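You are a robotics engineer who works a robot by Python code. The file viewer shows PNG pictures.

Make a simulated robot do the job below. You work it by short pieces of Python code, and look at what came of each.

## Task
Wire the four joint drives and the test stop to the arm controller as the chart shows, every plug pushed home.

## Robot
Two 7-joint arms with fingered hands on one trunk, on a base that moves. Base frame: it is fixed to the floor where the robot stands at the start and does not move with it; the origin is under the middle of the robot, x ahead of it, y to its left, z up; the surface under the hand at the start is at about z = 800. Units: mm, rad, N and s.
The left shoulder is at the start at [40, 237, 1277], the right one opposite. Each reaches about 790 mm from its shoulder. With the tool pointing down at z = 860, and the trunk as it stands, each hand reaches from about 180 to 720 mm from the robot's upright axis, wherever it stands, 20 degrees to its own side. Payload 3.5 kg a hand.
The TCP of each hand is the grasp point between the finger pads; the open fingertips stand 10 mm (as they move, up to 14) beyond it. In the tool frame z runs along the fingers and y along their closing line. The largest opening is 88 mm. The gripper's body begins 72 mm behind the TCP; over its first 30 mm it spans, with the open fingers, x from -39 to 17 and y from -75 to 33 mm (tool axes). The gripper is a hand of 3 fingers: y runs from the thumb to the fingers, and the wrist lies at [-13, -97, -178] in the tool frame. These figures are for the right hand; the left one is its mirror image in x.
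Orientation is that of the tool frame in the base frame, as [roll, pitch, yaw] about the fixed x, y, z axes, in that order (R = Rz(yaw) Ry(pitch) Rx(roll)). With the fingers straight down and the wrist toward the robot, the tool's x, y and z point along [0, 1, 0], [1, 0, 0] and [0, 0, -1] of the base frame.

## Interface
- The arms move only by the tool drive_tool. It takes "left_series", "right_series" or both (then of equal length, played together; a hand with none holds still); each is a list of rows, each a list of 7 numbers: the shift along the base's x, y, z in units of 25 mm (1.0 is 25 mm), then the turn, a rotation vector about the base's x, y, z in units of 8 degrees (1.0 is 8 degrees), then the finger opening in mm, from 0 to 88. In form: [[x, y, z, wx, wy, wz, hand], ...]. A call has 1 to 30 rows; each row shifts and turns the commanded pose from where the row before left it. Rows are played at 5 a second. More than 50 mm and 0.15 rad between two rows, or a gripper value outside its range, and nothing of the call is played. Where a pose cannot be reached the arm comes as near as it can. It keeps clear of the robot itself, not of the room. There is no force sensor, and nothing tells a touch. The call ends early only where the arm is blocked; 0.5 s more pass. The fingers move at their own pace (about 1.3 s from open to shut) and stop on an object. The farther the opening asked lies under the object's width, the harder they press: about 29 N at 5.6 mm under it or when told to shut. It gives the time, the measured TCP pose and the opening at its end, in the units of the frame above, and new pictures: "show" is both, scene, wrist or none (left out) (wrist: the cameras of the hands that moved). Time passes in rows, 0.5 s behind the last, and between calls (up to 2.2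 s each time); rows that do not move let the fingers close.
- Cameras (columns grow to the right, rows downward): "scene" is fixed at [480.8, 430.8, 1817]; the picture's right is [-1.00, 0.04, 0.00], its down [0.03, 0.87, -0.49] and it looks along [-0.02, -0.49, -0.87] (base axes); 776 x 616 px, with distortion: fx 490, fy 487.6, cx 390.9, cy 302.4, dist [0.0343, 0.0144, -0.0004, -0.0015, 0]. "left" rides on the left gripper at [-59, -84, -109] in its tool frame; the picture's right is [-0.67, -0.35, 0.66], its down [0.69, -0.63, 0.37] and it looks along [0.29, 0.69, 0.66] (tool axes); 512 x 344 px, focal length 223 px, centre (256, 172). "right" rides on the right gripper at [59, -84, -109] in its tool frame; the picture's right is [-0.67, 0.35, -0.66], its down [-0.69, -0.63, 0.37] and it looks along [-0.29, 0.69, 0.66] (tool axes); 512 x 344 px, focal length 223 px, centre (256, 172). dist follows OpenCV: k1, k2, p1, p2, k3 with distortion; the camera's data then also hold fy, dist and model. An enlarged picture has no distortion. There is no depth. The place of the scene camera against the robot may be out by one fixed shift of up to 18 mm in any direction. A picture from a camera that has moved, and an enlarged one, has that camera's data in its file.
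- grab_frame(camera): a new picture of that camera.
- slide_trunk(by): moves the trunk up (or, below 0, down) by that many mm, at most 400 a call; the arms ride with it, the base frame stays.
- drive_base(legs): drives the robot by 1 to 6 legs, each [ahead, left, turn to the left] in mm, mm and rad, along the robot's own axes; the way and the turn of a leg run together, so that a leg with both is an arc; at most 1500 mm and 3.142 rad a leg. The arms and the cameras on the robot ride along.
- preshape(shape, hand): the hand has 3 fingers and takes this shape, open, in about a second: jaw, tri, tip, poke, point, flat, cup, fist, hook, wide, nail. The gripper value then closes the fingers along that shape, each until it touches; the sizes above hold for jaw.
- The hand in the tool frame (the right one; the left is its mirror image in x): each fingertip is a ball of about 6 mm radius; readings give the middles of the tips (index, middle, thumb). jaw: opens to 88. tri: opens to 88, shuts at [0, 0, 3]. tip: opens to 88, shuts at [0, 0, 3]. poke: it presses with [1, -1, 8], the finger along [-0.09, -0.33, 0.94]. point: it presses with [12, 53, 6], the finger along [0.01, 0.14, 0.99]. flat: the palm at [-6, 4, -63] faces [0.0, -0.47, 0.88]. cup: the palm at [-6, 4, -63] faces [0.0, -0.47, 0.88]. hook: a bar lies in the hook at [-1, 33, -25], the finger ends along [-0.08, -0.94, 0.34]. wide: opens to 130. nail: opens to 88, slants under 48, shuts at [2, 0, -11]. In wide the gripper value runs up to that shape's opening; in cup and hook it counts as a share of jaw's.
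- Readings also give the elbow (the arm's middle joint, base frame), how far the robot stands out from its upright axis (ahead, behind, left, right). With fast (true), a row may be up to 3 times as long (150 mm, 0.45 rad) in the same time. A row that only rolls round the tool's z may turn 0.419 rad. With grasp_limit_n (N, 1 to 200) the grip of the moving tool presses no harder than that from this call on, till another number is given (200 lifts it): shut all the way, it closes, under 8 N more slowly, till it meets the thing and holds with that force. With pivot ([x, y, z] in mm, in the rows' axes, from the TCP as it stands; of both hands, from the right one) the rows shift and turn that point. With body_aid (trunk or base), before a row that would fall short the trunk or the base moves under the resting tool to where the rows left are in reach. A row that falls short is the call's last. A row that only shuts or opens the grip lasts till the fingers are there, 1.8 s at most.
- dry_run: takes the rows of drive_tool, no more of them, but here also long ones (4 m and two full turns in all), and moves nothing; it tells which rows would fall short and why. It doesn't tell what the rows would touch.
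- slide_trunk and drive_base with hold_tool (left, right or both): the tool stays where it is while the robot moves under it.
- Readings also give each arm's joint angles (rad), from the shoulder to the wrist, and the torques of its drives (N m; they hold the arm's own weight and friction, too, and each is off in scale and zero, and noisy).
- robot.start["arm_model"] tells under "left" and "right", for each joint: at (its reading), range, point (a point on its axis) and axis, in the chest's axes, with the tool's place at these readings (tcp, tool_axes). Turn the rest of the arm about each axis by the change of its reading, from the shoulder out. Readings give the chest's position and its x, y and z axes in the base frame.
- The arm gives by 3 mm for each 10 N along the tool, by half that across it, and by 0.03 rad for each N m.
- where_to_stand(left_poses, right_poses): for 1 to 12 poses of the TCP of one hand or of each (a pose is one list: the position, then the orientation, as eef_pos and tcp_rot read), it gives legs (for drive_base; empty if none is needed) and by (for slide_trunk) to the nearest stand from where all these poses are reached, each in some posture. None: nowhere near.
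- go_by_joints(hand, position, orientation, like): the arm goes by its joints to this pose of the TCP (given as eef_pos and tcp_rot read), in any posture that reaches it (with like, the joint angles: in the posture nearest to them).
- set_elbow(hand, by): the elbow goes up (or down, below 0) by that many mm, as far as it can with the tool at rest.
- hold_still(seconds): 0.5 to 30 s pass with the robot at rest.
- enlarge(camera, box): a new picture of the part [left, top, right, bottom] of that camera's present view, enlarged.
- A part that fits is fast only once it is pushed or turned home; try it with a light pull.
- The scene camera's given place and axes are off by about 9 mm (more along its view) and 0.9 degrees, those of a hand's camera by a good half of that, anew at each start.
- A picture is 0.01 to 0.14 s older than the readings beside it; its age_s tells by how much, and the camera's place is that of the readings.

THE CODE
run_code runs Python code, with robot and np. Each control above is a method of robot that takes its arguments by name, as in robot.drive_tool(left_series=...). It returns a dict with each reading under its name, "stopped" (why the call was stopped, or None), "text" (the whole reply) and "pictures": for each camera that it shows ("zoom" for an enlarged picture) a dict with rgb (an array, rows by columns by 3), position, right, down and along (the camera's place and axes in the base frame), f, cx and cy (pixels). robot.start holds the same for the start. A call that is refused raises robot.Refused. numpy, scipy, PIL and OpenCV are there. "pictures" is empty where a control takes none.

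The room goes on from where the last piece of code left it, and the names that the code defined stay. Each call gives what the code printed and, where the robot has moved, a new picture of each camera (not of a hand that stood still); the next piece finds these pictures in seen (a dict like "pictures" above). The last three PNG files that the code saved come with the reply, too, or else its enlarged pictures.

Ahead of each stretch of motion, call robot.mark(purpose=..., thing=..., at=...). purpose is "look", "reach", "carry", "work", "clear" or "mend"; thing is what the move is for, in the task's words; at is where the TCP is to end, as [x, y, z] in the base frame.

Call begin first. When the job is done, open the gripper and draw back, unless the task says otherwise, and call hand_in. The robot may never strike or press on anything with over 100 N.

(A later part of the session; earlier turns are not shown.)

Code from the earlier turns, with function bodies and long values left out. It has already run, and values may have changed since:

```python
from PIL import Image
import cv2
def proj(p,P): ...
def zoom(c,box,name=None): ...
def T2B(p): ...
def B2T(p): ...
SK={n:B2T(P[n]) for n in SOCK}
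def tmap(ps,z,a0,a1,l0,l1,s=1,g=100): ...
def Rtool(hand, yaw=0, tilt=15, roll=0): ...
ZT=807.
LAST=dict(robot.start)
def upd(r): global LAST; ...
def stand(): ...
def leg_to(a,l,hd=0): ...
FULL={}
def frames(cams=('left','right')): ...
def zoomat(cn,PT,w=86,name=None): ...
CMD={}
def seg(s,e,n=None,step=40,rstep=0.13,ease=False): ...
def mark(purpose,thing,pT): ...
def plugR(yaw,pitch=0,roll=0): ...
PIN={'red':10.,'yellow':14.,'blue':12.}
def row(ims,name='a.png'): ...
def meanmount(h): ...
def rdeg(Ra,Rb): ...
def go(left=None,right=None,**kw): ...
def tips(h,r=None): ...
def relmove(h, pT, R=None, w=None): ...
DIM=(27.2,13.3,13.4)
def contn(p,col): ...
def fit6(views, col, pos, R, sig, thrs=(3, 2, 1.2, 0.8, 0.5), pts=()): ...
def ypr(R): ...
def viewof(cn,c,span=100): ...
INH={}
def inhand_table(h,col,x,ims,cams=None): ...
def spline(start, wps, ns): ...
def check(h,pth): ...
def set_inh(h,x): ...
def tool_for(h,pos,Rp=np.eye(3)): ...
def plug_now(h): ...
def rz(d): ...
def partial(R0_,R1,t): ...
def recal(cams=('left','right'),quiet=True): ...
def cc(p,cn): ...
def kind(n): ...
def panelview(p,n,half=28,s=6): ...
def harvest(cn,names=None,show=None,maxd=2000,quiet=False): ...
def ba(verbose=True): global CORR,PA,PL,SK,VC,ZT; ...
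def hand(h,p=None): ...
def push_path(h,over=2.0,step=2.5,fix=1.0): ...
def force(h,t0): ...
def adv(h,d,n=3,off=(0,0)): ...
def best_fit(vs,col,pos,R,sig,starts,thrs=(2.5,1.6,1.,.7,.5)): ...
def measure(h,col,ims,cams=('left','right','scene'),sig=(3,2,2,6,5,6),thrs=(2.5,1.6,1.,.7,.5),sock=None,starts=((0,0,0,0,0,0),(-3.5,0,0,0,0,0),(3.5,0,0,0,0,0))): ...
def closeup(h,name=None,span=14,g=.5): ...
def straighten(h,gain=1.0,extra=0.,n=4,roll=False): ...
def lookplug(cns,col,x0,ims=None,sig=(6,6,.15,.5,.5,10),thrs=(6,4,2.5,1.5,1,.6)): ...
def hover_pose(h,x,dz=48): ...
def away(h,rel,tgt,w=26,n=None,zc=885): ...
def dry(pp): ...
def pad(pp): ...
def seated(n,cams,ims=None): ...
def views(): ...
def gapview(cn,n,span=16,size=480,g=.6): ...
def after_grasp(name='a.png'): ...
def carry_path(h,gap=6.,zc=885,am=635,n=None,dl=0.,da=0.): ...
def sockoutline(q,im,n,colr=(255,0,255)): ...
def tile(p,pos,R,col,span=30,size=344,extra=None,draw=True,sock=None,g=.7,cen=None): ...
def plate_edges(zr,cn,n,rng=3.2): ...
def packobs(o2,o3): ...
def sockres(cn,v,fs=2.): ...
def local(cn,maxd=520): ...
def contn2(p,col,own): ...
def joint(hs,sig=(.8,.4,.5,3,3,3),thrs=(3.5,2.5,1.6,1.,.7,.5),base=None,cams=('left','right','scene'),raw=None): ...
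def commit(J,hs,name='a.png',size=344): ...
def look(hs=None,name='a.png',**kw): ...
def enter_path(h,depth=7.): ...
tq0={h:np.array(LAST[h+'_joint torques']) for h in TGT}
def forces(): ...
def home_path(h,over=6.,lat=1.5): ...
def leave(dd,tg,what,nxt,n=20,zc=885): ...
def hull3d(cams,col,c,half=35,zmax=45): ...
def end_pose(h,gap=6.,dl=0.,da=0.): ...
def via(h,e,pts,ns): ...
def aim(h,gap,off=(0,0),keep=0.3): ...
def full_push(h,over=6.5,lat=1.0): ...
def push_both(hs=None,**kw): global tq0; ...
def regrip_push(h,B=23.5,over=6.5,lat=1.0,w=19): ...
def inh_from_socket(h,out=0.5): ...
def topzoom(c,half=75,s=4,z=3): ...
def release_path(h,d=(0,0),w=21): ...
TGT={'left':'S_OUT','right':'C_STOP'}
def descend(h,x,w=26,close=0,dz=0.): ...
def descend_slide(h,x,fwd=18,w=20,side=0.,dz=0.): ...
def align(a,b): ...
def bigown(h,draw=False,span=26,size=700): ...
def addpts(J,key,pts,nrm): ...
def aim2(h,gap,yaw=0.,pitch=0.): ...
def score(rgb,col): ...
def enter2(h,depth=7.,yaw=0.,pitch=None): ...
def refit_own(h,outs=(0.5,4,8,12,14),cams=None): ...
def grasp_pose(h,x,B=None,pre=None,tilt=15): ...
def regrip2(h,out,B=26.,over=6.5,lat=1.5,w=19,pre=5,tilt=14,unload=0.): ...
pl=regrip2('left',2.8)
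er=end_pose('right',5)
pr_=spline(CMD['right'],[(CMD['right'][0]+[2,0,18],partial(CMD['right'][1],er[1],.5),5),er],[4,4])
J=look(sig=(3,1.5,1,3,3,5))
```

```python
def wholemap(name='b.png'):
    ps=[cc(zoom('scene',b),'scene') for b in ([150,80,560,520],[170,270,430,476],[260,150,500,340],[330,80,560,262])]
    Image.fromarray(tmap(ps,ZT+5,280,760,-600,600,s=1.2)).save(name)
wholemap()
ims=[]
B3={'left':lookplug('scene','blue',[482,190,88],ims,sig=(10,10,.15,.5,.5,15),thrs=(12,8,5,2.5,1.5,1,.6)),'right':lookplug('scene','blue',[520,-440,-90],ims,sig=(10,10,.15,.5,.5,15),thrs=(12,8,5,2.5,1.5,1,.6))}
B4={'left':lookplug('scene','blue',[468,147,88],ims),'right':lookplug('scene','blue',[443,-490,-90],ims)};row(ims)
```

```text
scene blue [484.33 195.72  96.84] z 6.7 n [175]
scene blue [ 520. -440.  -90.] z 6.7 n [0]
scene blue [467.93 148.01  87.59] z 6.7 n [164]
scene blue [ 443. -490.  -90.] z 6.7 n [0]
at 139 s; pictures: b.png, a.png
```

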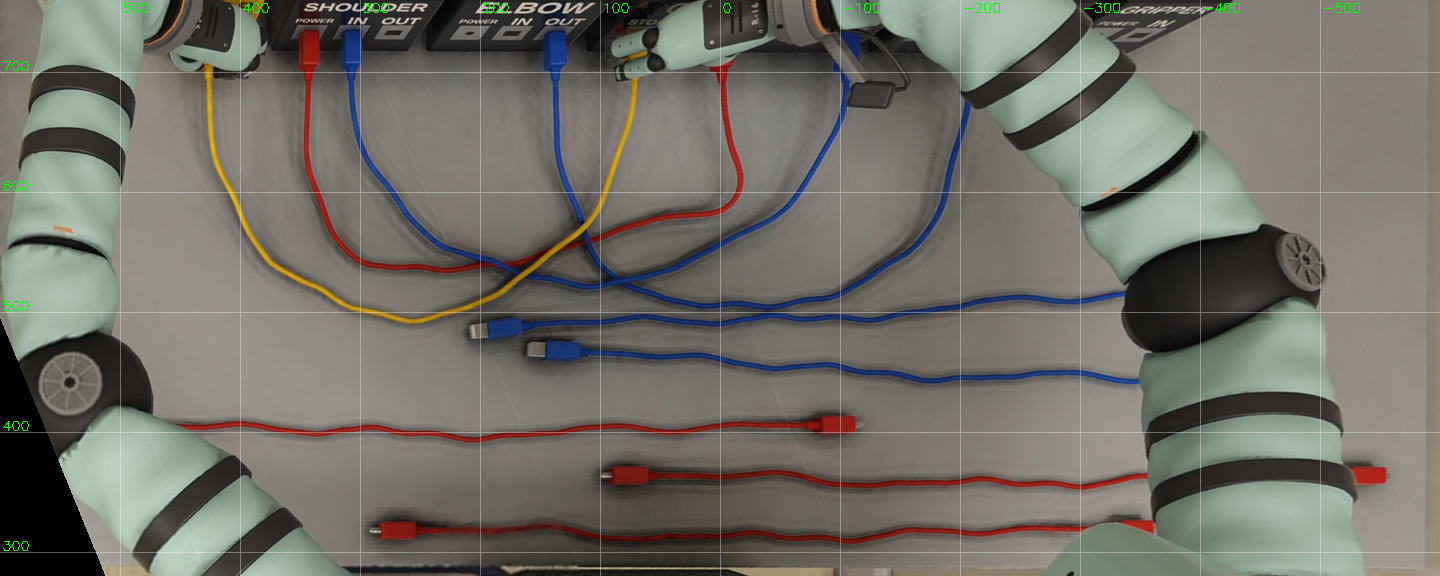

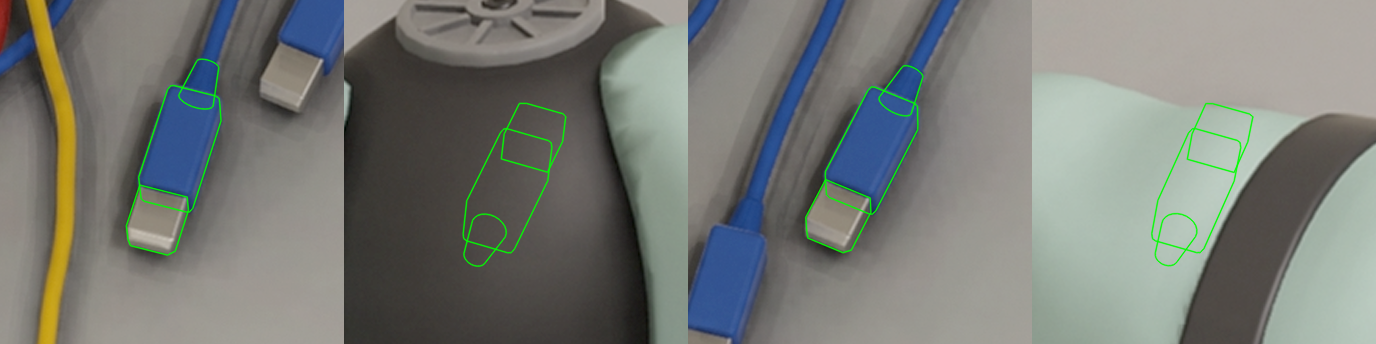

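```python
BACK=24.;PREYAW=11.;GH=10.3
ERR={'left':np.array([2.,1.7,.6]),'right':np.array([-1.,-3.3,0.])}
def nominal(h,pT,R,w=None):
    p,Rm=hand(h);return (np.array(pT,float)-ERR[h],R@Rm.T@CMD[h][1],CMD[h][2] if w is None else w)
def away(h,rel,tgt,w=26,n=None,zc=885):
    s=rel[-1];e=nominal(h,*tgt,w);n1=2;n2=(n-n1)//2;n3=n-n1-n2
    a1=(s[0]+[-14,0,22],partial(s[1],e[1],.06),s[2]);m=(a1[0]+e[0])/2;m[2]=max(zc,m[2])
    return rel+spline(s,[a1,(m,partial(s[1],e[1],.55),w),e],[n1,n2,n3])
B3['right']=np.array([520.5,-447,-88.]);X=B3
if leave({'left':(0.5,0),'right':(-5.5,0.5)},{h:hover_pose(h,X[h]) for h in X},'yellow plugs in STOP OUT and CONTROLLER STOP','plugs of the blue lead for SHOULDER OUT and ELBOW IN',n=21,zc=890):
    views();ims=[];seated('S_OUT',('scene',),ims);seated('C_STOP',('scene','left'),ims)
    X={h:lookplug(h,'blue',X[h],ims) for h in X};row(ims)
```

```text
{'left': [22.2, 0.096, 27.0], 'right': [38.3, 0.093, 27.0]} ['every row is in reach']
left at [484.92 173.64 862.35] err [-0.28  3.45  2.92] rot [-0.11 -0.04  0.16] w 27.3 elb [ 463.  419. 1081.]
right at [ 521.3  -424.24  862.41] err [ 0.64 -4.53  2.39] rot [0.11 0.01 0.05] w 21.9 elb [ 190. -421. 1218.]
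views [(3, 17, 0, [0.2, -0.0, -0.3], [0.03, 0.01, 0.07]), (2, 8, 0, [0.1, 0.6, 0.2], [-0.1, 0.02, -0.01])]
S_OUT front-sock [-0.74  0.12 -0.02] ypr [-0.4 -0.1 11.9] sd 0.33 [122]
C_STOP front-sock [-0.35  0.43  0.49] ypr [ 0.9 -1.3  0.6] sd 0.13 [191, 269]
left blue [483.97 194.89  97.16] z 6.6 n [334]
right blue [ 519.49 -442.63  -88.63] z 6.6 n [337]
at 148 s; pictures: scene, right, left, a.png
```

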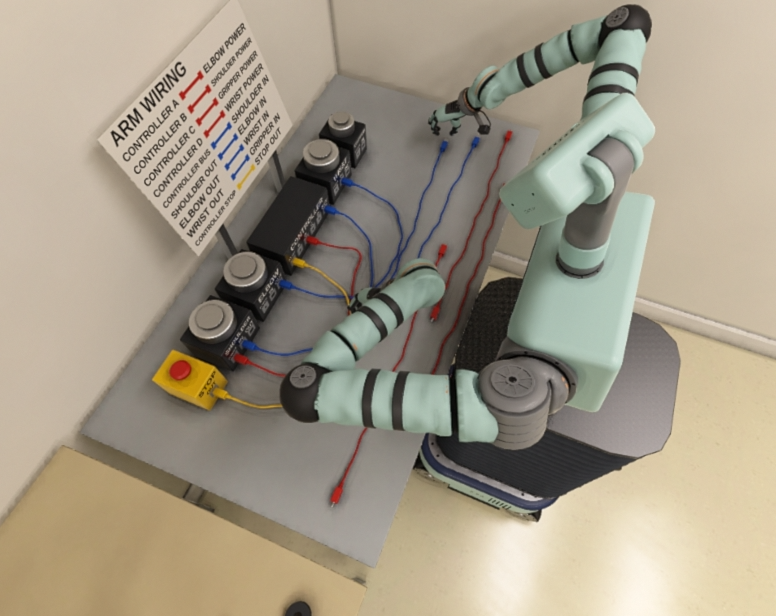

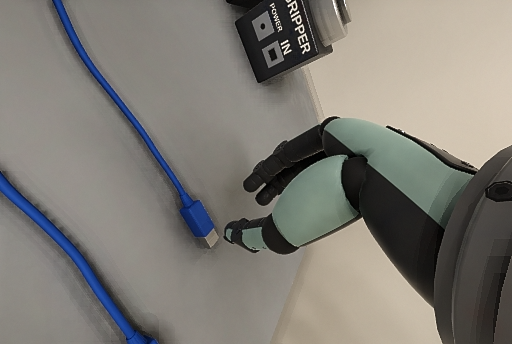

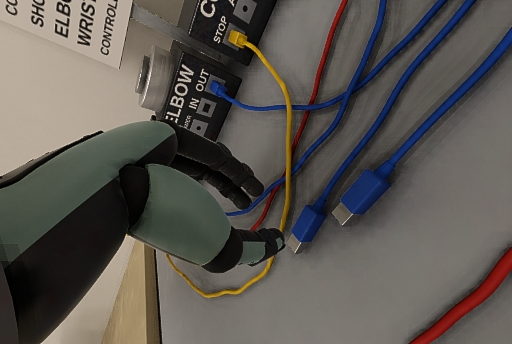

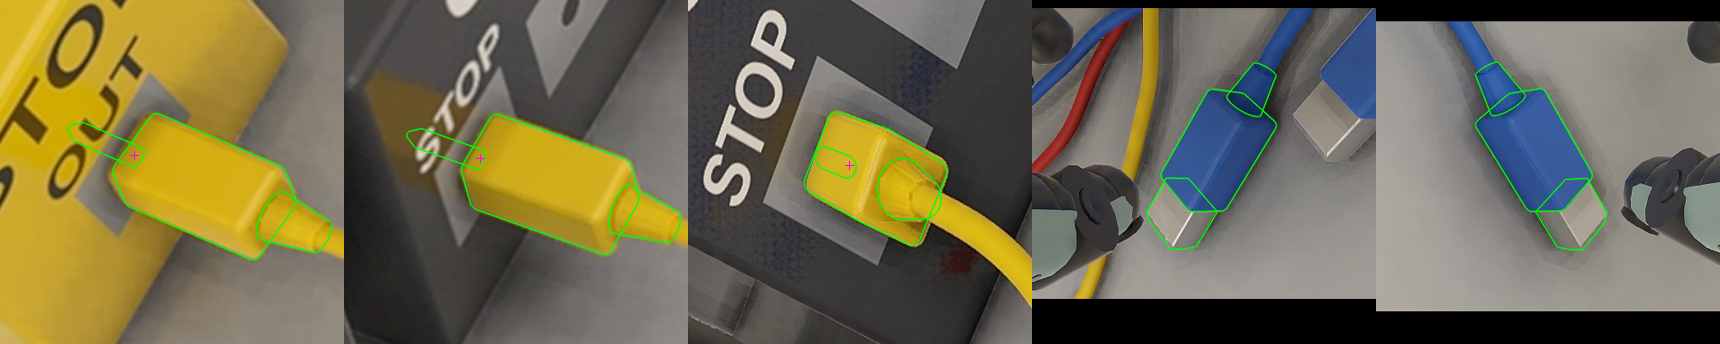

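```python
COL='blue';TGT={'left':'SH_OUT','right':'EL_IN'}
def descend(h,x,w=23,close=5,dz=0.):
    p,R=grasp_pose(h,x);e=relmove(h,p+[0,0,dz],R,w);s=CMD[h]
    return spline(s,[(e[0]+[0,0,14],e[1],w),e],[3,3])+[e,(e[0],e[1],close),(e[0],e[1],close),(e[0],e[1],close)]
def after_grasp(name='a.png'):
    views();ims=[]
    for h in X:
        g=grasp_pose(h,X[h]);print(h,'tcp-target',(hand(h)[0]-g[0]).round(1),LAST[h+'_fingertips'],'tip heights',(tips(h)[:,2]-ZT).round(1))
        pos=np.array([X[h][0],X[h][1],ZT+DIM[2]/2]);R=plugR(X[h][2]);v=viewof(h,pos-R[:,0]*13,90)
        pos,R,sd,n=fit6([v],COL,pos,R,(2,2,.3,3,2,6),(3.5,2.5,1.5,.8,.5));p,Rh=hand(h);INH[h]=(Rh.T@(pos-p),Rh.T@R)
        print('  plug',pos.round(1),'ypr',ypr(R).round(1),n,'in tool',INH[h][0].round(1),'yaw change',round(ypr(R)[0]-X[h][2],1))
        ims+=[tile(q,pos,R,COL,span=34) for q in (v,viewof('scene',pos,90))]
    row(ims,name)
pp={h:descend(h,X[h]) for h in X}
r=go(pp['left'],pp['right']);after_grasp()
```

```text
left at [488.65 169.   810.88] err [1.16 1.08 1.81] rot [ 0.13 -0.15  0.35] w 7.8 elb [ 452.  418. 1033.]
right at [ 516.9  -417.81  811.08] err [-1.59 -4.57  1.34] rot [-0.12 -0.04  0.01] w 7.4 elb [ 206. -433. 1182.]
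views [(1, 11, 1, [-0.2, 0.9, 0.1], [-0.12, 0.02, -0.1]), (2, 7, 0, [0.0, -0.4, -0.2], [0.06, 0.02, -0.04])]
left tcp-target [ 1.1 -0.9 -0.7] [[-3.5, 10.3, 3.2], [9.0, 10.1, 2.2], [-0.9, -8.1, 2.1]] tip heights [5.6 9.9 7.3]
  plug [485.1 193.  808.5] ypr [102.7  -0.7   0.4] [199] in tool [21.  -4.4  8.6] yaw change 5.5
right tcp-target [-1.8  1.2 -0.6] [[4.7, 10.0, 1.5], [-8.5, 9.2, 4.3], [1.0, -8.8, 1.7]] tip heights [7.  7.8 7.7]
  plug [ 517.8 -442.3  808.4] ypr [-90.2  -1.    0.6] [205] in tool [-22.8  -4.8   9.3] yaw change -1.6
at 151 s; pictures: scene, right, left, a.png
```

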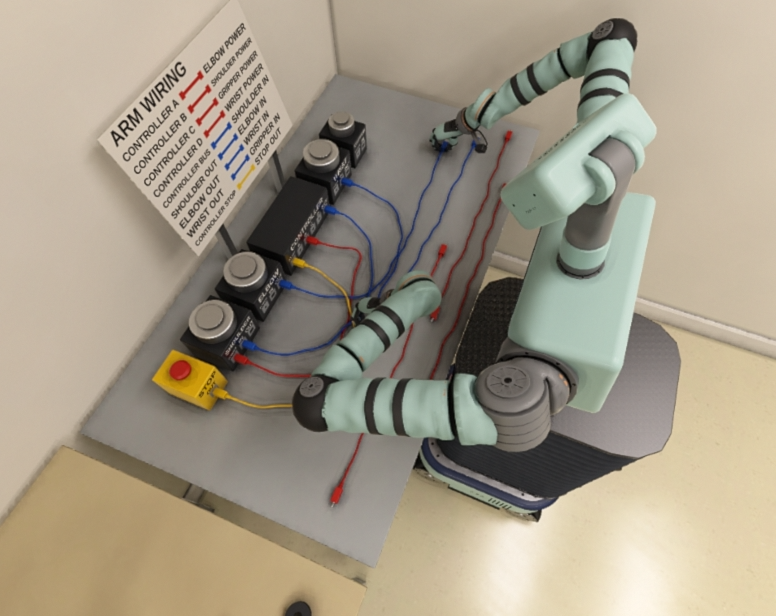

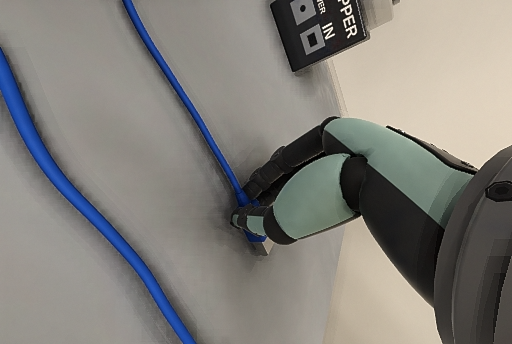

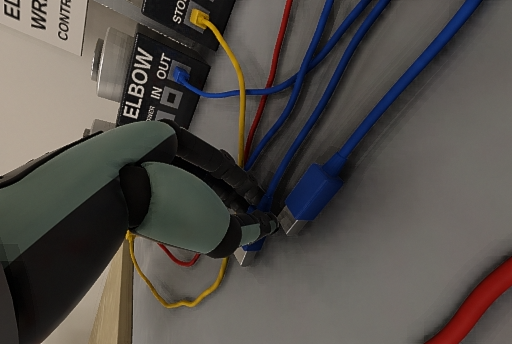

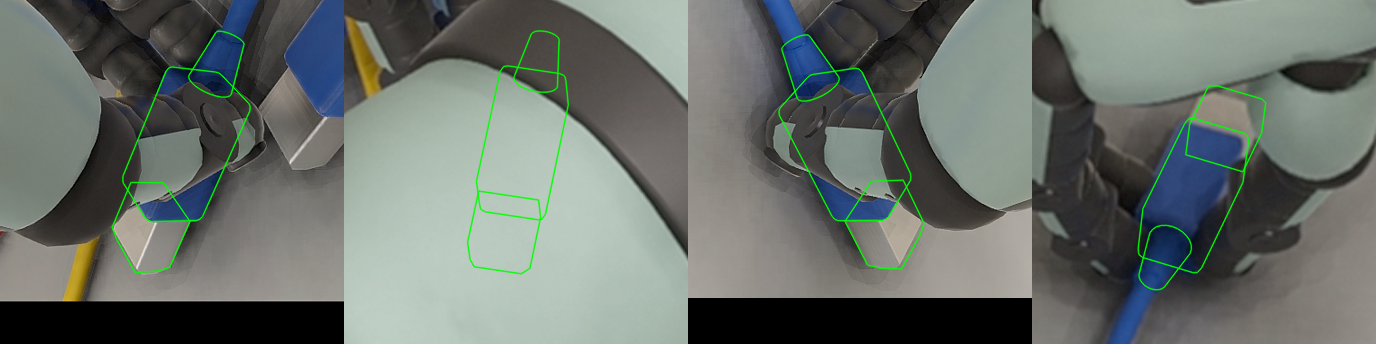

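```python
def base_move(a,l):
    # the hands ride along: carry the commanded poses with the base
    s0=stand();r=upd(robot.drive_base(legs=[leg_to(a,l)]));s1=stand();Rz=rz(s1[2]-s0[2])
    for h in CMD: CMD[h]=(Rz@(CMD[h][0]-[s0[0],s0[1],0])+[s1[0],s1[1],0],Rz@CMD[h][1],CMD[h][2])
    frames();print('stand',s1,r['stopped'],[(hand(h)[0]-CMD[h][0]).round(1) for h in CMD]);return r
def lift_to(h,p,t,ns=(3,10)):
    s=CMD[h];e=end_pose(h);return spline(s,[(s[0]+[0,0,32],partial(s[1],e[1],.02),s[2]),(np.array(p,float),partial(s[1],e[1],t),s[2])],list(ns))
pp={'left':lift_to('left',[560,175,930],.6,(3,13)),'right':lift_to('right',[560,-110,950],.6,(3,13))}
if dry(pp):
    mark('carry','blue lead to SHOULDER OUT and ELBOW IN',SK['SH_OUT']-[43,0,-4]);r=go(pp['left'],pp['right'])
    if not r['stopped']: r=base_move(89,207)
    if not r['stopped']:
        el=end_pose('left',5);er=end_pose('right',5)
        pp={'left':via('left',el,[(el[0]+[-26,0,24],.95)],[8,4]),'right':spline(CMD['right'],[(np.array([655,20,880.]),er[1],5)],[12])}
        if dry(pp): r=go(pp['left'],pp['right']);J=look(['left'],sig=(1,.7,.7,3,4,4))
```

```text
{'left': [11.4, 0.131, 16.0], 'right': [42.0, 0.115, 16.0]} ['every row is in reach']
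left at [561.06 178.13 930.02] err [1.06 3.13 0.02] rot [0.24 0.02 0.38] w 4.4 elb [ 405.  525. 1071.]
right at [ 559.79 -115.58  949.9 ] err [-0.21 -5.58 -0.1 ] rot [ 0.06 -0.   -0.06] w 5.8 elb [ 304. -413. 1135.]
stand [ 88.41 206.02  -0.08] None [array([ 1.3,  2.2, -0.1]), array([ 0.7, -5.2,  0.6])]
{'left': [17.2, 0.131, 12.0], 'right': [10.1, 0.053, 12.0]} ['every row is in reach']
left at [678.22 286.22 837.7 ] err [ 1.52  4.36 -1.54] rot [ 0.34 -0.14  0.32] w 5.3 elb [ 435.  557. 1016.]
right at [653.42  16.2  881.4 ] err [-1.58 -3.8   1.4 ] rot [ 0.12  0.01 -0.05] w 5.1 elb [ 394. -233. 1056.]
views [(0, 6, 0, [-1.2, 0.2, 0.1], [-0.02, -0.1, 0.01]), (1, 11, 0, [0.7, 0.5, 0.4], [-0.09, 0.1, 0.02])]
left SH_OUT front [-13.5   2.1  -0.7] tip [-0.3  1.6  0.2] ypr [-2.4 -4.2 -1.2] sd [0.4  0.66 0.69] [231, 0, 18] in tool [24.  -6.1  9.6] view [-1.2  0.3  0.4] [-0.05 -0.1  -0.01]
at 161 s; pictures: scene, right, left, a.png
```

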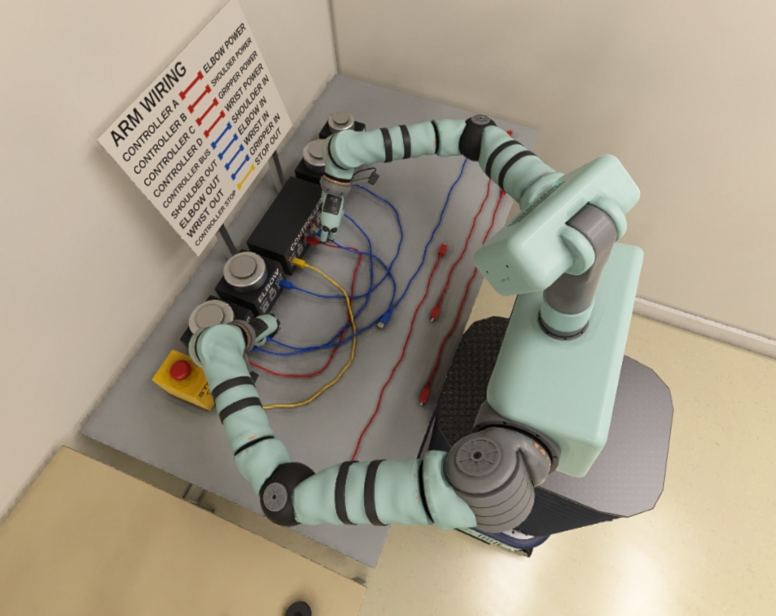

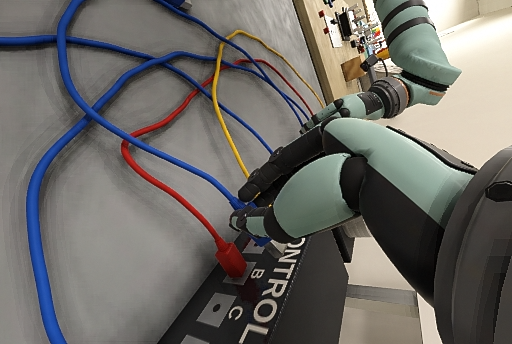

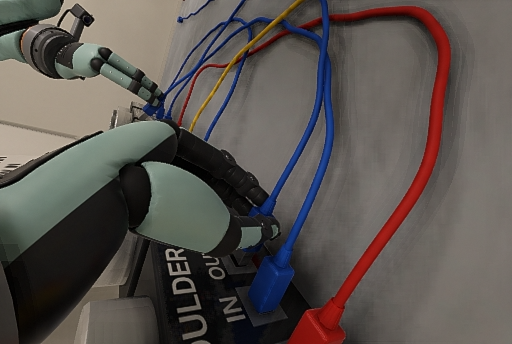

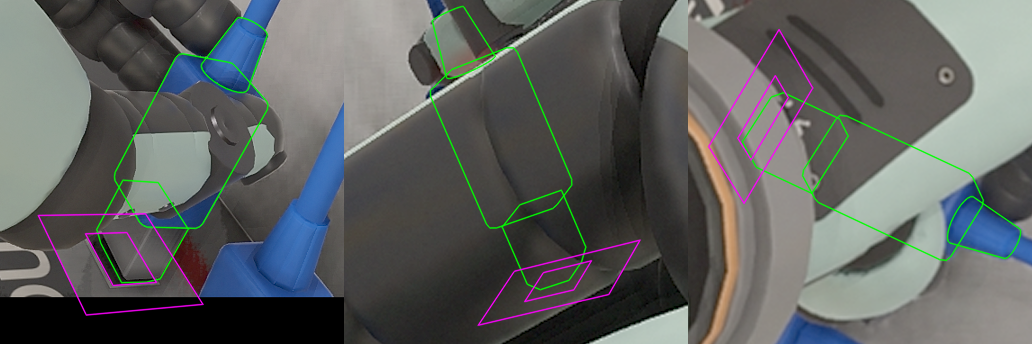

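```python
def mouth(h,size=600,span=17):
    S=SK[TGT[h]];v=cc(zoomat(h,S-[5,0,0],w=60),h);pos,R=plug_now(h)
    return [tile(v,pos,R,COL,span=span,size=size,draw=d,g=.55,cen=S-[5,0,0],sock=TGT[h] if d else None) for d in(False,True)]
row(mouth('left'));print(LAST['left_fingertips'],LAST['right_fingertips'])
```

```text
[[-4.6, 9.8, 2.3], [8.8, 10.0, 3.6], [-1.0, -11.1, 3.5]] [[4.2, 7.6, 3.3], [-9.6, 9.8, 3.5], [-0.2, -11.0, 2.2]]
at 161 s; pictures: a.png
```

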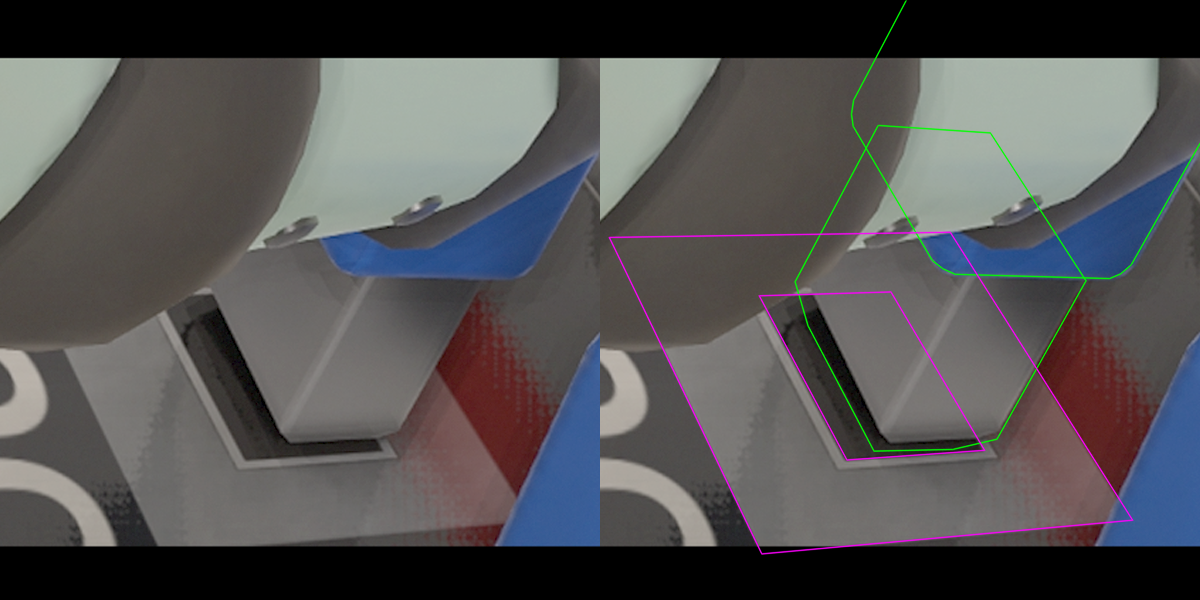

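```python
PIN['blue']=12.4
def square_push(h,over=7.,lat=2.0):
    pos,R=plug_now(h);y,p,ro=ypr(R);S=SK[TGT[h]];gap=S[0]-(pos+R[:,0]*PIN[COL])[0];g=float(np.clip(gap,1.4,2.));sg=1 if h=='left' else -1
    a=aim2(h,g,np.clip(y,-1,1),np.clip(p,-1.5,.5));m=(a[0]+[g+PIN[COL]-4,0,0],a[1],a[2]);e=(m[0]+[4+over,sg*lat,0],a[1],a[2])
    return seg(CMD[h],a,n=2)+[a]+seg(a,m,step=2.6)+seg(m,e,step=2.8)
def push(hs,**kw):
    tq0.update({h:np.array(LAST[h+'_joint torques']) for h in hs});pp={h:square_push(h,**kw) for h in hs}
    r=go(pp.get('left'),pp.get('right'));views()
    for h in hs: refit_own(h,(0.5,3.5,7,11))
    J=joint(hs,sig=(2,1.2,1.2,3,3,4));commit(J,hs)
    for h in hs: print(h,'F',force(h,tq0[h])[0].round(1),LAST[h+'_fingertips'])
    return J
mark('work','blue plug into SHOULDER OUT',SK['SH_OUT']-[25,0,-4])
J=push(['left'])
```

```text
left at [698.11 284.43 839.77] err [ 0.77  3.24 -1.16] rot [0.17 0.   0.5 ] w 4.2 elb [ 447.  530. 1023.]
views [(0, 9, 0, [-0.6, 0.3, 0.7], [-0.08, -0.04, -0.03]), (1, 9, 0, [0.7, 0.7, 0.5], [-0.1, 0.1, 0.01])]
left [-12.62   0.46  -0.43] [-9.39  0.05  2.62] [302]
left SH_OUT front [-12.4   0.   -1. ] tip [-0.2 -2.1 -1.1] ypr [-9.9  0.5  3.2] sd [0.28 0.52 0.61] [356, 49, 69] in tool [ 6.  -0.3  6.1] view [-0.6  0.5  0.9] [-0.06 -0.05 -0.02]
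left F [ 2.  -0.4  0.2] [[-4.7, 9.5, 4.6], [9.3, 8.0, 3.7], [-2.4, -7.3, 1.7]]
at 164 s; pictures: scene, left, a.png
```

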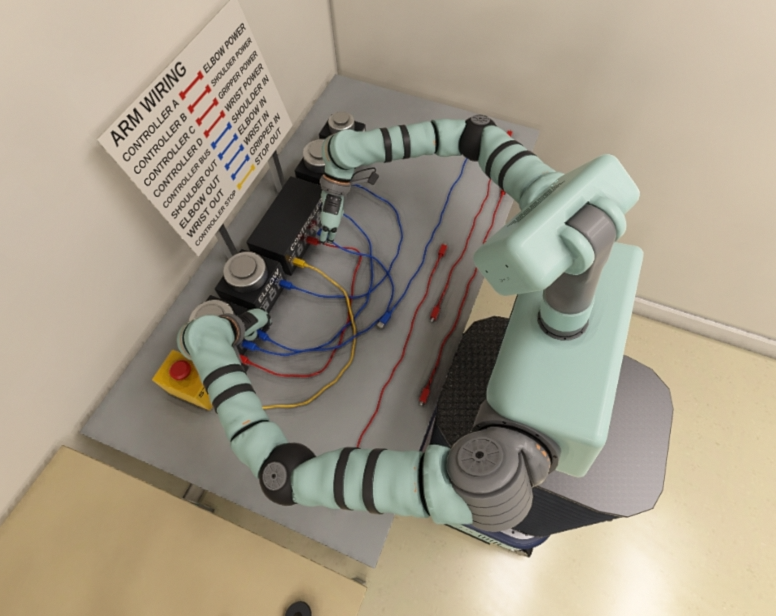

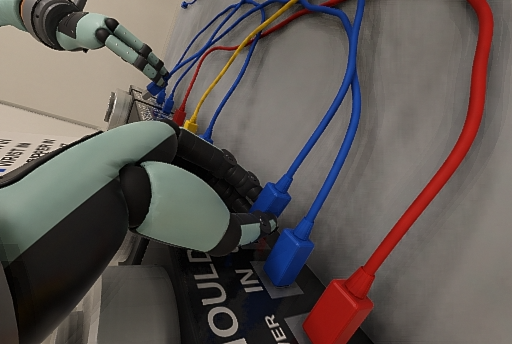

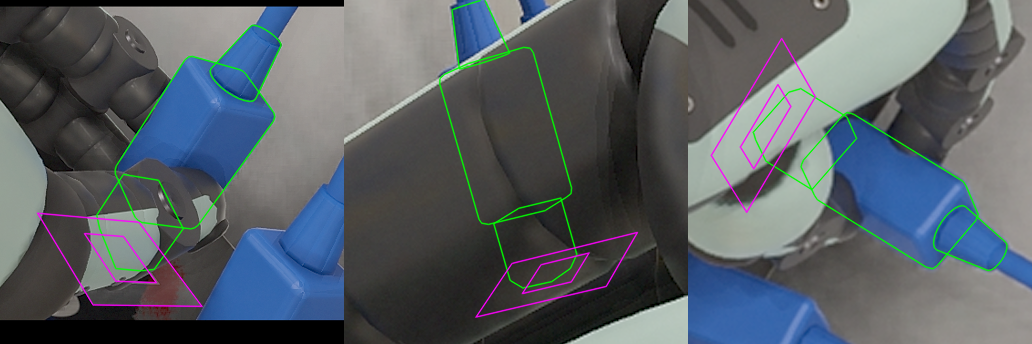

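```python
def pix_if(h,pT,R,X_):
    t,Rm=meanmount(h);Rc=R@Rm;d=Rc.T@(np.array(X_)-(pT+R@t));return (np.array([256,172])+222.8*d[:2]/d[2]).round(),round(float(np.linalg.norm(d)))
p,Rh=hand('right')
for dy in(0,-15,-22,-30): print(dy,pix_if('right',p,rz(dy)@Rh,SK['SH_OUT']-[10,0,0]))
mark('mend','blue plug for SHOULDER OUT, laid down to grip it anew',[680,250,812])
s=CMD['left'];pos,R=plug_now('left');pe,Re=tool_for('left',[688,250,ZT+6.9],plugR(-3,0,0));print(pe,rdeg(Re,hand('left')[1]))
e=relmove('left',pe,Re,5)
pl=spline(s,[(s[0]+[-10,-3,0],partial(s[1],e[1],.2),5),(e[0]+[0,3,16],partial(s[1],e[1],.9),5),e],[2,4,3])+[e,(e[0],e[1],22)]
pr_=seg(CMD['right'],(CMD['right'][0],rz(-22)@CMD['right'][1],5),n=8)
r=go(pl,pr_);views();ims=[];xl=lookplug(('left','right','scene'),'blue',[688,250,-3],ims,sig=(6,6,.3,2,2,12));row(ims);print(hand('left')[0][2]-ZT,tips('left')[:,2]-ZT)
```

```text
0 (array([314., 151.]), 408)
-15 (array([301., 112.]), 398)
-22 (array([294.,  94.]), 392)
-30 (array([284.,  72.]), 383)
[680.93 250.97 813.37] [-3.25 -0.1   6.88]
left at [679.77 251.13 814.5 ] err [1.18 2.51 0.11] rot [0.27 0.04 0.63] w 20.2 elb [ 436.  536. 1000.]
right at [654.72  15.33 881.33] err [-0.28 -4.67  1.33] rot [0.29 0.08 0.25] w 5.8 elb [ 377. -252. 1063.]
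views [(2, 6, 1, [0.2, 0.1, -0.2], [-0.04, 0.09, 0.02]), (4, 23, 0, [0.6, 0.3, 0.3], [0.03, 0.06, -0.01])]
('left', 'right', 'scene') blue [688.76 249.65 -12.61] z 5.8 n [264, 192, 118]
12.476451748873501 [ 8.83 11.84  8.51]
at 169 s; pictures: scene, right, left, a.png
```

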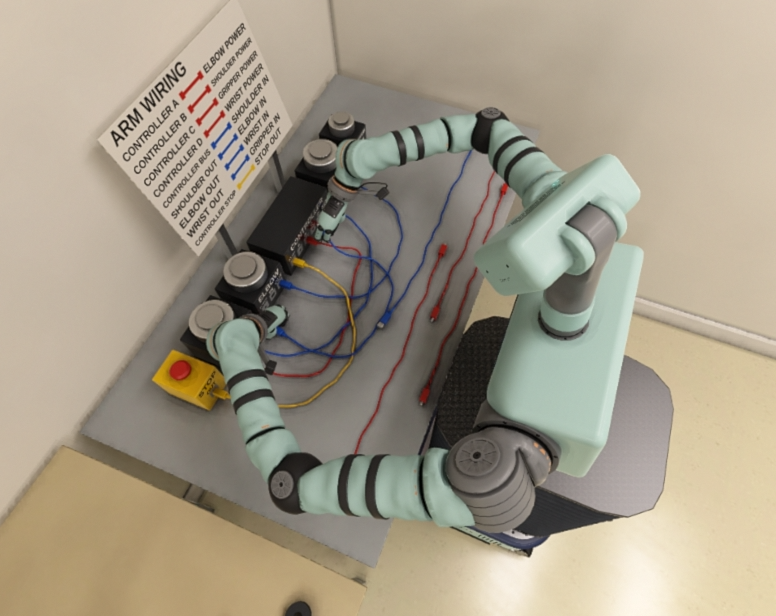

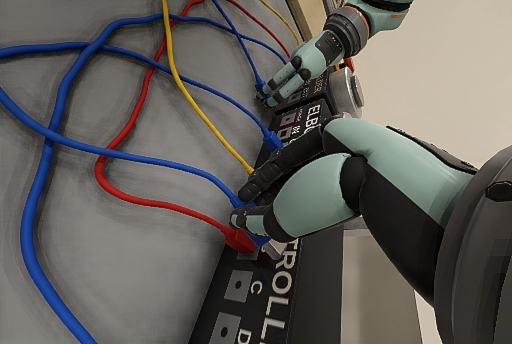

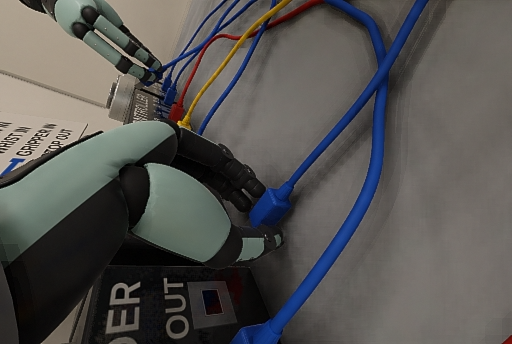

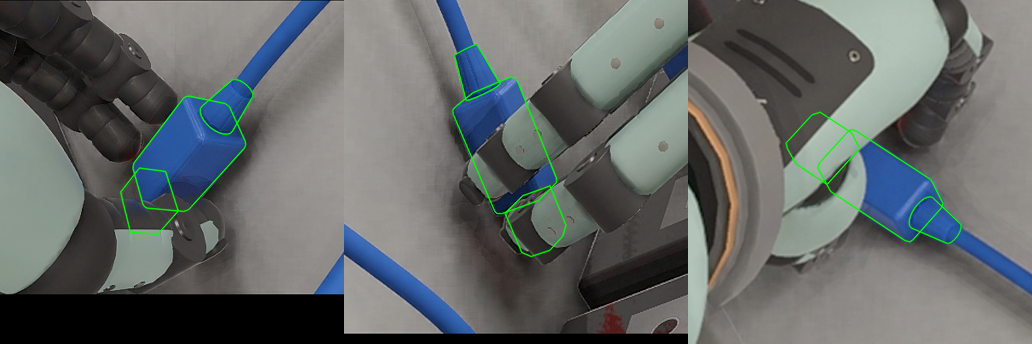

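```python
BACK=24.8;ZT-=0.4
X={'left':lookplug('left','blue',xl)}
p,R=grasp_pose('left',X['left']);e=relmove('left',p,R,22)
pl=seg(CMD['left'],(e[0]+[0,0,1],e[1],22),n=4)+[e]+[(e[0],e[1],5)]*3
r=go(pl);after_grasp('b.png')
el=end_pose('left',6);s=CMD['left']
pl=spline(s,[(s[0]+[0,0,20],partial(s[1],el[1],.3),5),(el[0]+[-5,-6,1],partial(s[1],el[1],.9),5),el],[3,4,2])
mark('carry','blue plug to SHOULDER OUT',el[0]);r=go(pl);J=look(['left'],sig=(1.5,.8,.8,3,4,4))
```

```text
left blue [689.43 250.23  -9.09] z 6.8 n [264]
left at [663.12 253.22 812.1 ] err [-0.78  2.06  0.29] rot [ 0.01 -0.06  0.59] w 7.7 elb [435. 539. 997.]
views [(1, 6, 0, [-0.0, 1.0, -0.8], [-0.09, -0.02, -0.02]), (5, 22, 0, [0.7, 0.1, 0.3], [-0.02, 0.04, -0.01])]
left tcp-target [-0.8  0.1  0.8] [[-6.0, 8.5, 2.9], [10.5, 10.1, 4.1], [0.7, -10.7, 2.1]] tip heights [6.8 9.9 9.2]
  plug [689.6 249.1 808.2] ypr [-6.7  4.2 -1.9] [204] in tool [23.7 -3.9 10.8] yaw change 2.4
left at [674.42 282.73 837.16] err [ 0.2   1.71 -0.69] rot [-0.12  0.08  0.19] w 9.0 elb [ 432.  570. 1015.]
views [(1, 6, 0, [-0.5, 0.7, -0.7], [-0.05, 0.03, 0.04]), (4, 22, 0, [0.6, 0.2, 0.3], [-0.0, 0.05, -0.01])]
left SH_OUT front [-17.6  -0.7  -2. ] tip [-5.3 -0.9 -2.8] ypr [-1.   3.7  1.5] sd [0.26 0.39 0.42] [225, 13, 6] in tool [23.3 -4.2 11.8] view [-0.4  0.9 -0.4] [-0.04  0.04  0.08]
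at 174 s; pictures: scene, left, b.png, a.png
```

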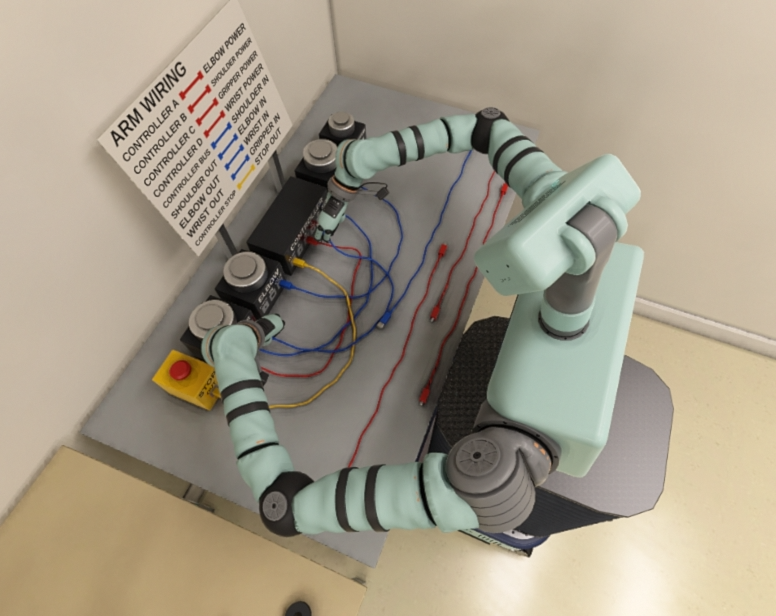

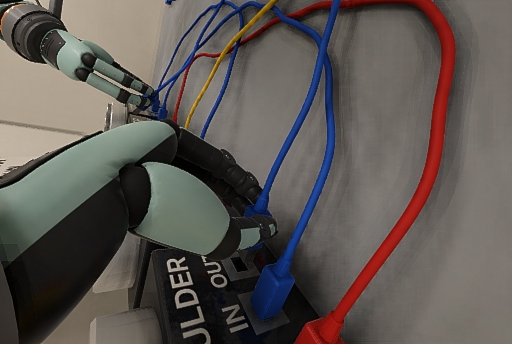

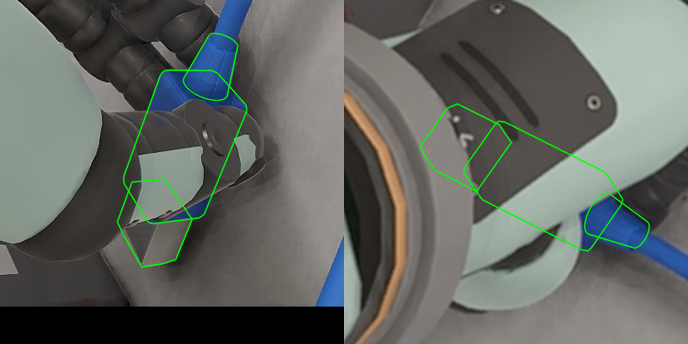

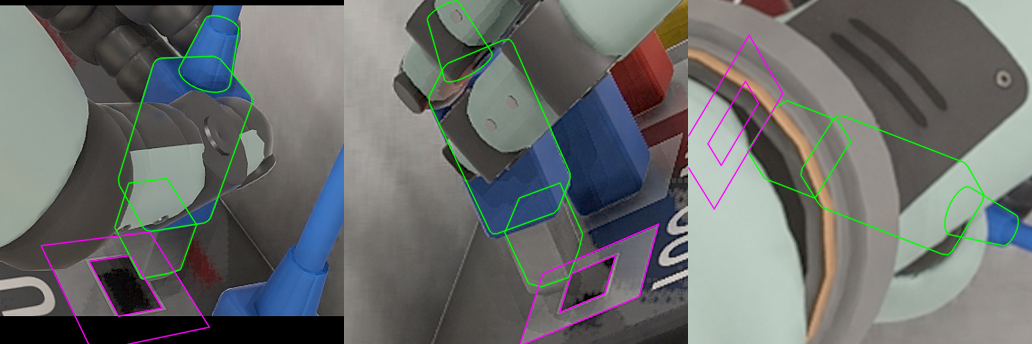

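```python
FING=[[(5,9,3),(6.5,21.5,-10),(8,27,-36),(10,22,-70)],[(-9,10,3.5),(-10,24,-7),(-11.5,35,-35),(-13,24,-70)],[(0,-10,2),(0,-23,-10),(0,-35,-35)]]
def contn3(z,col,h,cn):
    c,n=contn(z,col)
    if cn==h or len(c)==0: return c,n
    p=cc(z,cn);ph,Rh=hand(h);sg=np.array([1 if h=='right' else -1,1,1]);sc=p['f']/((T2B(ph)-p['position'])@p['along']);ok=np.ones(len(c),bool)
    for fi,F in enumerate(FING):
        if fi==2 and (Rh.T@(B2T(p['position'])-ph))[1]>0: continue
        uv=proj(p,T2B((np.array(F,float)*sg)@Rh.T+ph))
        for a,b in zip(uv[:-1],uv[1:]):
            t=np.clip((c-a)@(b-a)/((b-a)@(b-a)),0,1);near=np.linalg.norm(c-(a+t[:,None]*(b-a)),axis=1)<9.5*sc;ok&=~near|False
    im=cv2.GaussianBlur(np.asarray(z['rgb']).astype(np.float32),(0,0),1);H,W=im.shape[:2];q=np.round(c+n*4).astype(int);o=im[np.clip(q[:,1],0,H-1),np.clip(q[:,0],0,W-1)]
    mint=(o[:,1]-o[:,0])>=6;ok=(ok|(o.max(1)>72))&~mint;return c[ok],n[ok]
def getraw(hs,cams=('left','right','scene')):
    raw={}
    for h in hs:
        p,Rh=hand(h);c=p+Rh@(INH[h][0]-INH[h][1][:,0]*9)
        for cn in [h]+[x for x in cams if x!=h]:
            pc=cc(FULL[cn],cn);dep=(T2B(c)-pc['position'])@pc['along'];u,v=proj(pc,T2B(c))[0];H,W=pc['rgb'].shape[:2]
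            if dep>20 and 0<u<W and 0<v<H:
                z=zoomat(cn,c,w=max(86,pc['f']*80/dep));raw[h,cn]=(z,)+contn3(z,COL,h,cn)
    return raw
_joint=joint
def joint(hs,**kw):
    if 'raw' not in kw: kw['raw']=getraw(hs)
    return _joint(hs,**kw)
J=joint(['left'],sig=(1.5,1,1,3,4,4));commit(J,['left'],size=480)
```

```text
left SH_OUT front [-17.3  -1.1  -2.4] tip [-4.9 -1.4 -3.3] ypr [-1.6  4.2  2. ] sd [0.19 0.25 0.23] [226, 42, 5] in tool [23.2 -4.  11.9] view [-0.5  1.2  0. ] [-0.02  0.03  0.07]
at 174 s; pictures: a.png
```

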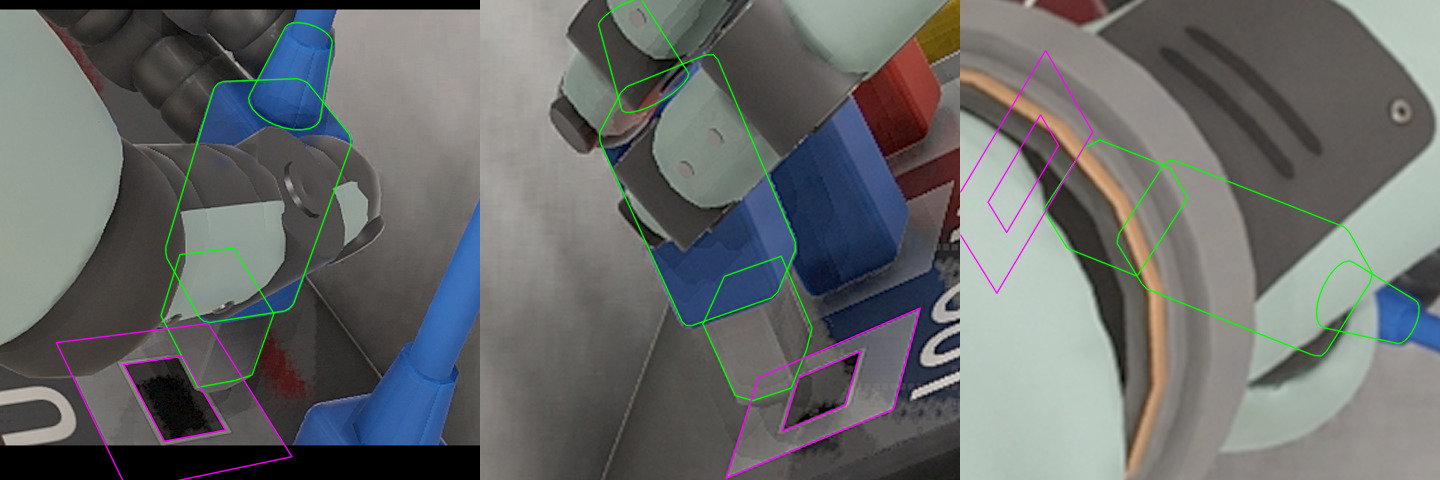

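```python
mark('work','blue plug into SHOULDER OUT',SK['SH_OUT']-[25,0,-4])
r=go(seg(CMD['left'],aim2('left',2.2,0,0.5),n=3));J=look(['left'],sig=(1.5,.8,.8,3,4,4));row(mouth('left',450),'b.png')
```

```text
left at [676.8  284.66 836.75] err [ 0.11  3.25 -1.81] rot [0.17 0.15 0.19] w 8.7 elb [ 425.  576. 1005.]
views [(0, 7, 0, [-1.6, 0.3, -0.2], [-0.01, -0.07, 0.07]), (4, 21, 0, [0.6, 0.2, 0.2], [-0.0, 0.05, -0.01])]
left SH_OUT front [-14.8  -0.3  -0.4] tip [-2.4 -0.6 -0.7] ypr [-1.4  1.4  0.5] sd [0.18 0.23 0.19] [229, 47, 0] in tool [23.  -3.4 12.2] view [-1.7  0.7  0.6] [-0.01 -0.04  0.09]
at 175 s; pictures: scene, left, a.png, b.png
```

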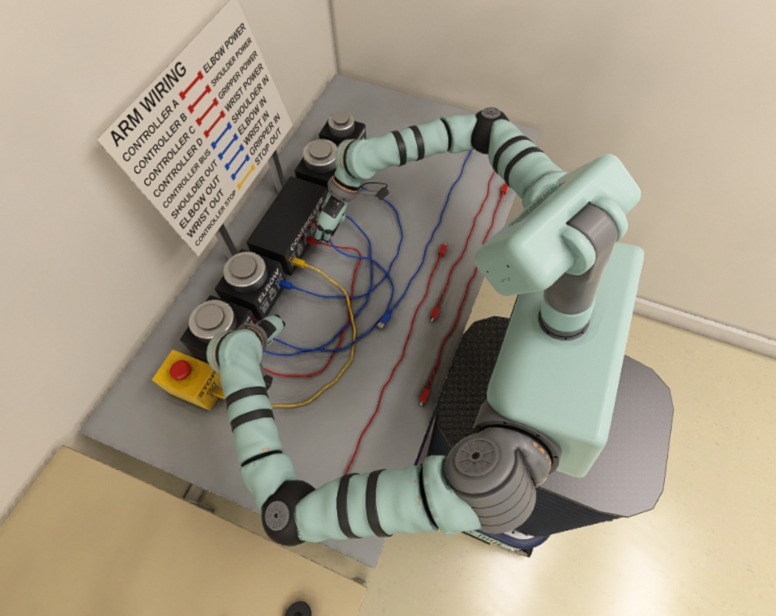

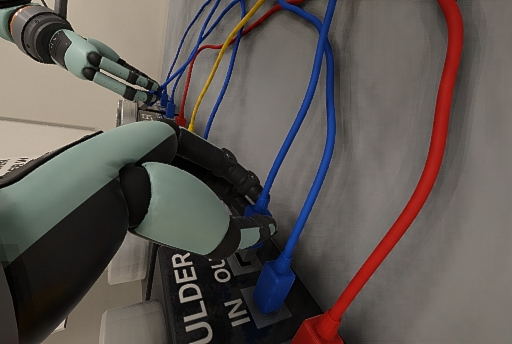

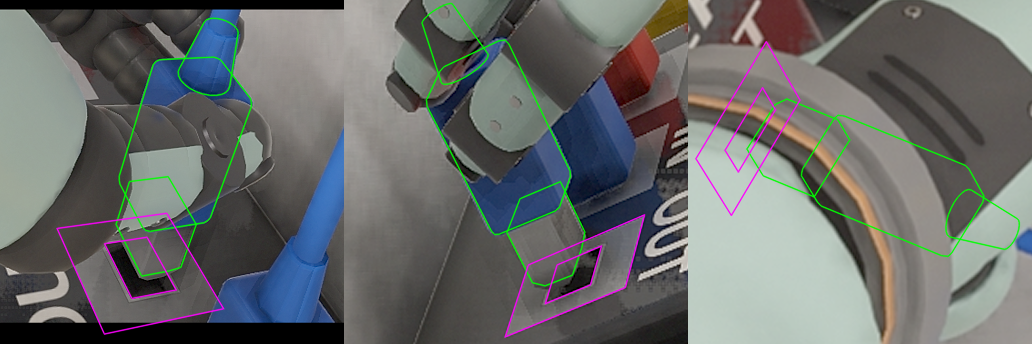

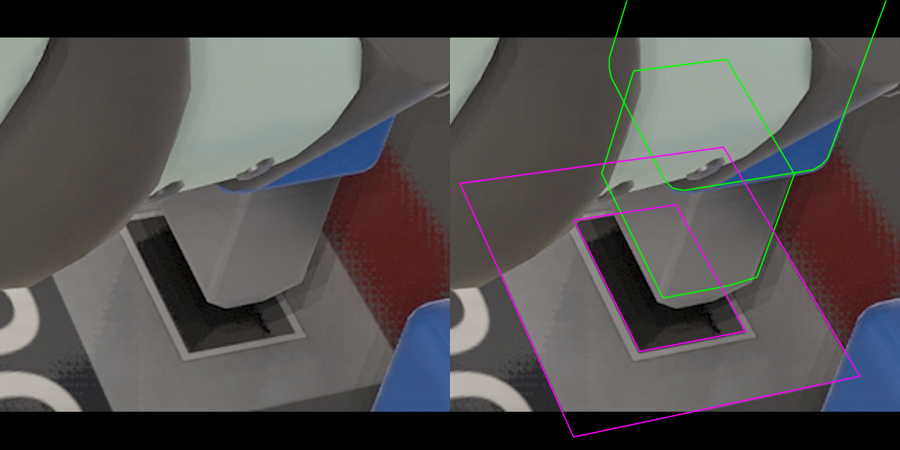

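```python
PIN['blue']=13.1
def enter3(h,depth=6.5):
    pos,R=plug_now(h);t=SK[TGT[h]]-(pos+R[:,0]*PIN[COL]);s=CMD[h]
    a=(s[0]+[max(0,t[0]-1.5),t[1],t[2]],s[1],s[2]);return [a,a]+seg(a,(np.array([s[0][0]+t[0]+depth,a[0][1],a[0][2]]),s[1],s[2]),step=2.1)
def enter(hs,**kw):
    tq0.update({h:np.array(LAST[h+'_joint torques']) for h in hs});pp={h:enter3(h,**kw) for h in hs}
    r=go(pp.get('left'),pp.get('right'));J=look(hs,sig=(2.5,1,1,3,4,4))
    for h in hs: print(h,'F',force(h,tq0[h])[0].round(1))
    return J
J=enter(['left'])
```

```text
left at [683.87 284.65 839.03] err [-1.06  2.62 -0.23] rot [-0.04  0.21  0.1 ] w 8.2 elb [ 426.  572. 1007.]
views [(0, 6, 0, [-1.0, 0.7, 0.1], [-0.0, 0.24, 0.23]), (4, 21, 0, [0.7, 0.2, 0.2], [0.02, 0.05, -0.01])]
left SH_OUT front [-7.9  0.6  0.5] tip [5.2 0.8 0.1] ypr [0.6 2.1 0.4] sd [0.16 0.29 0.24] [232, 49, 0] in tool [22.8 -3.7 12.2] view [-0.9  1.2  0.6] [0.04 0.24 0.25]
left F [2.7 1.  1.2]
at 176 s; pictures: scene, left, a.png
```

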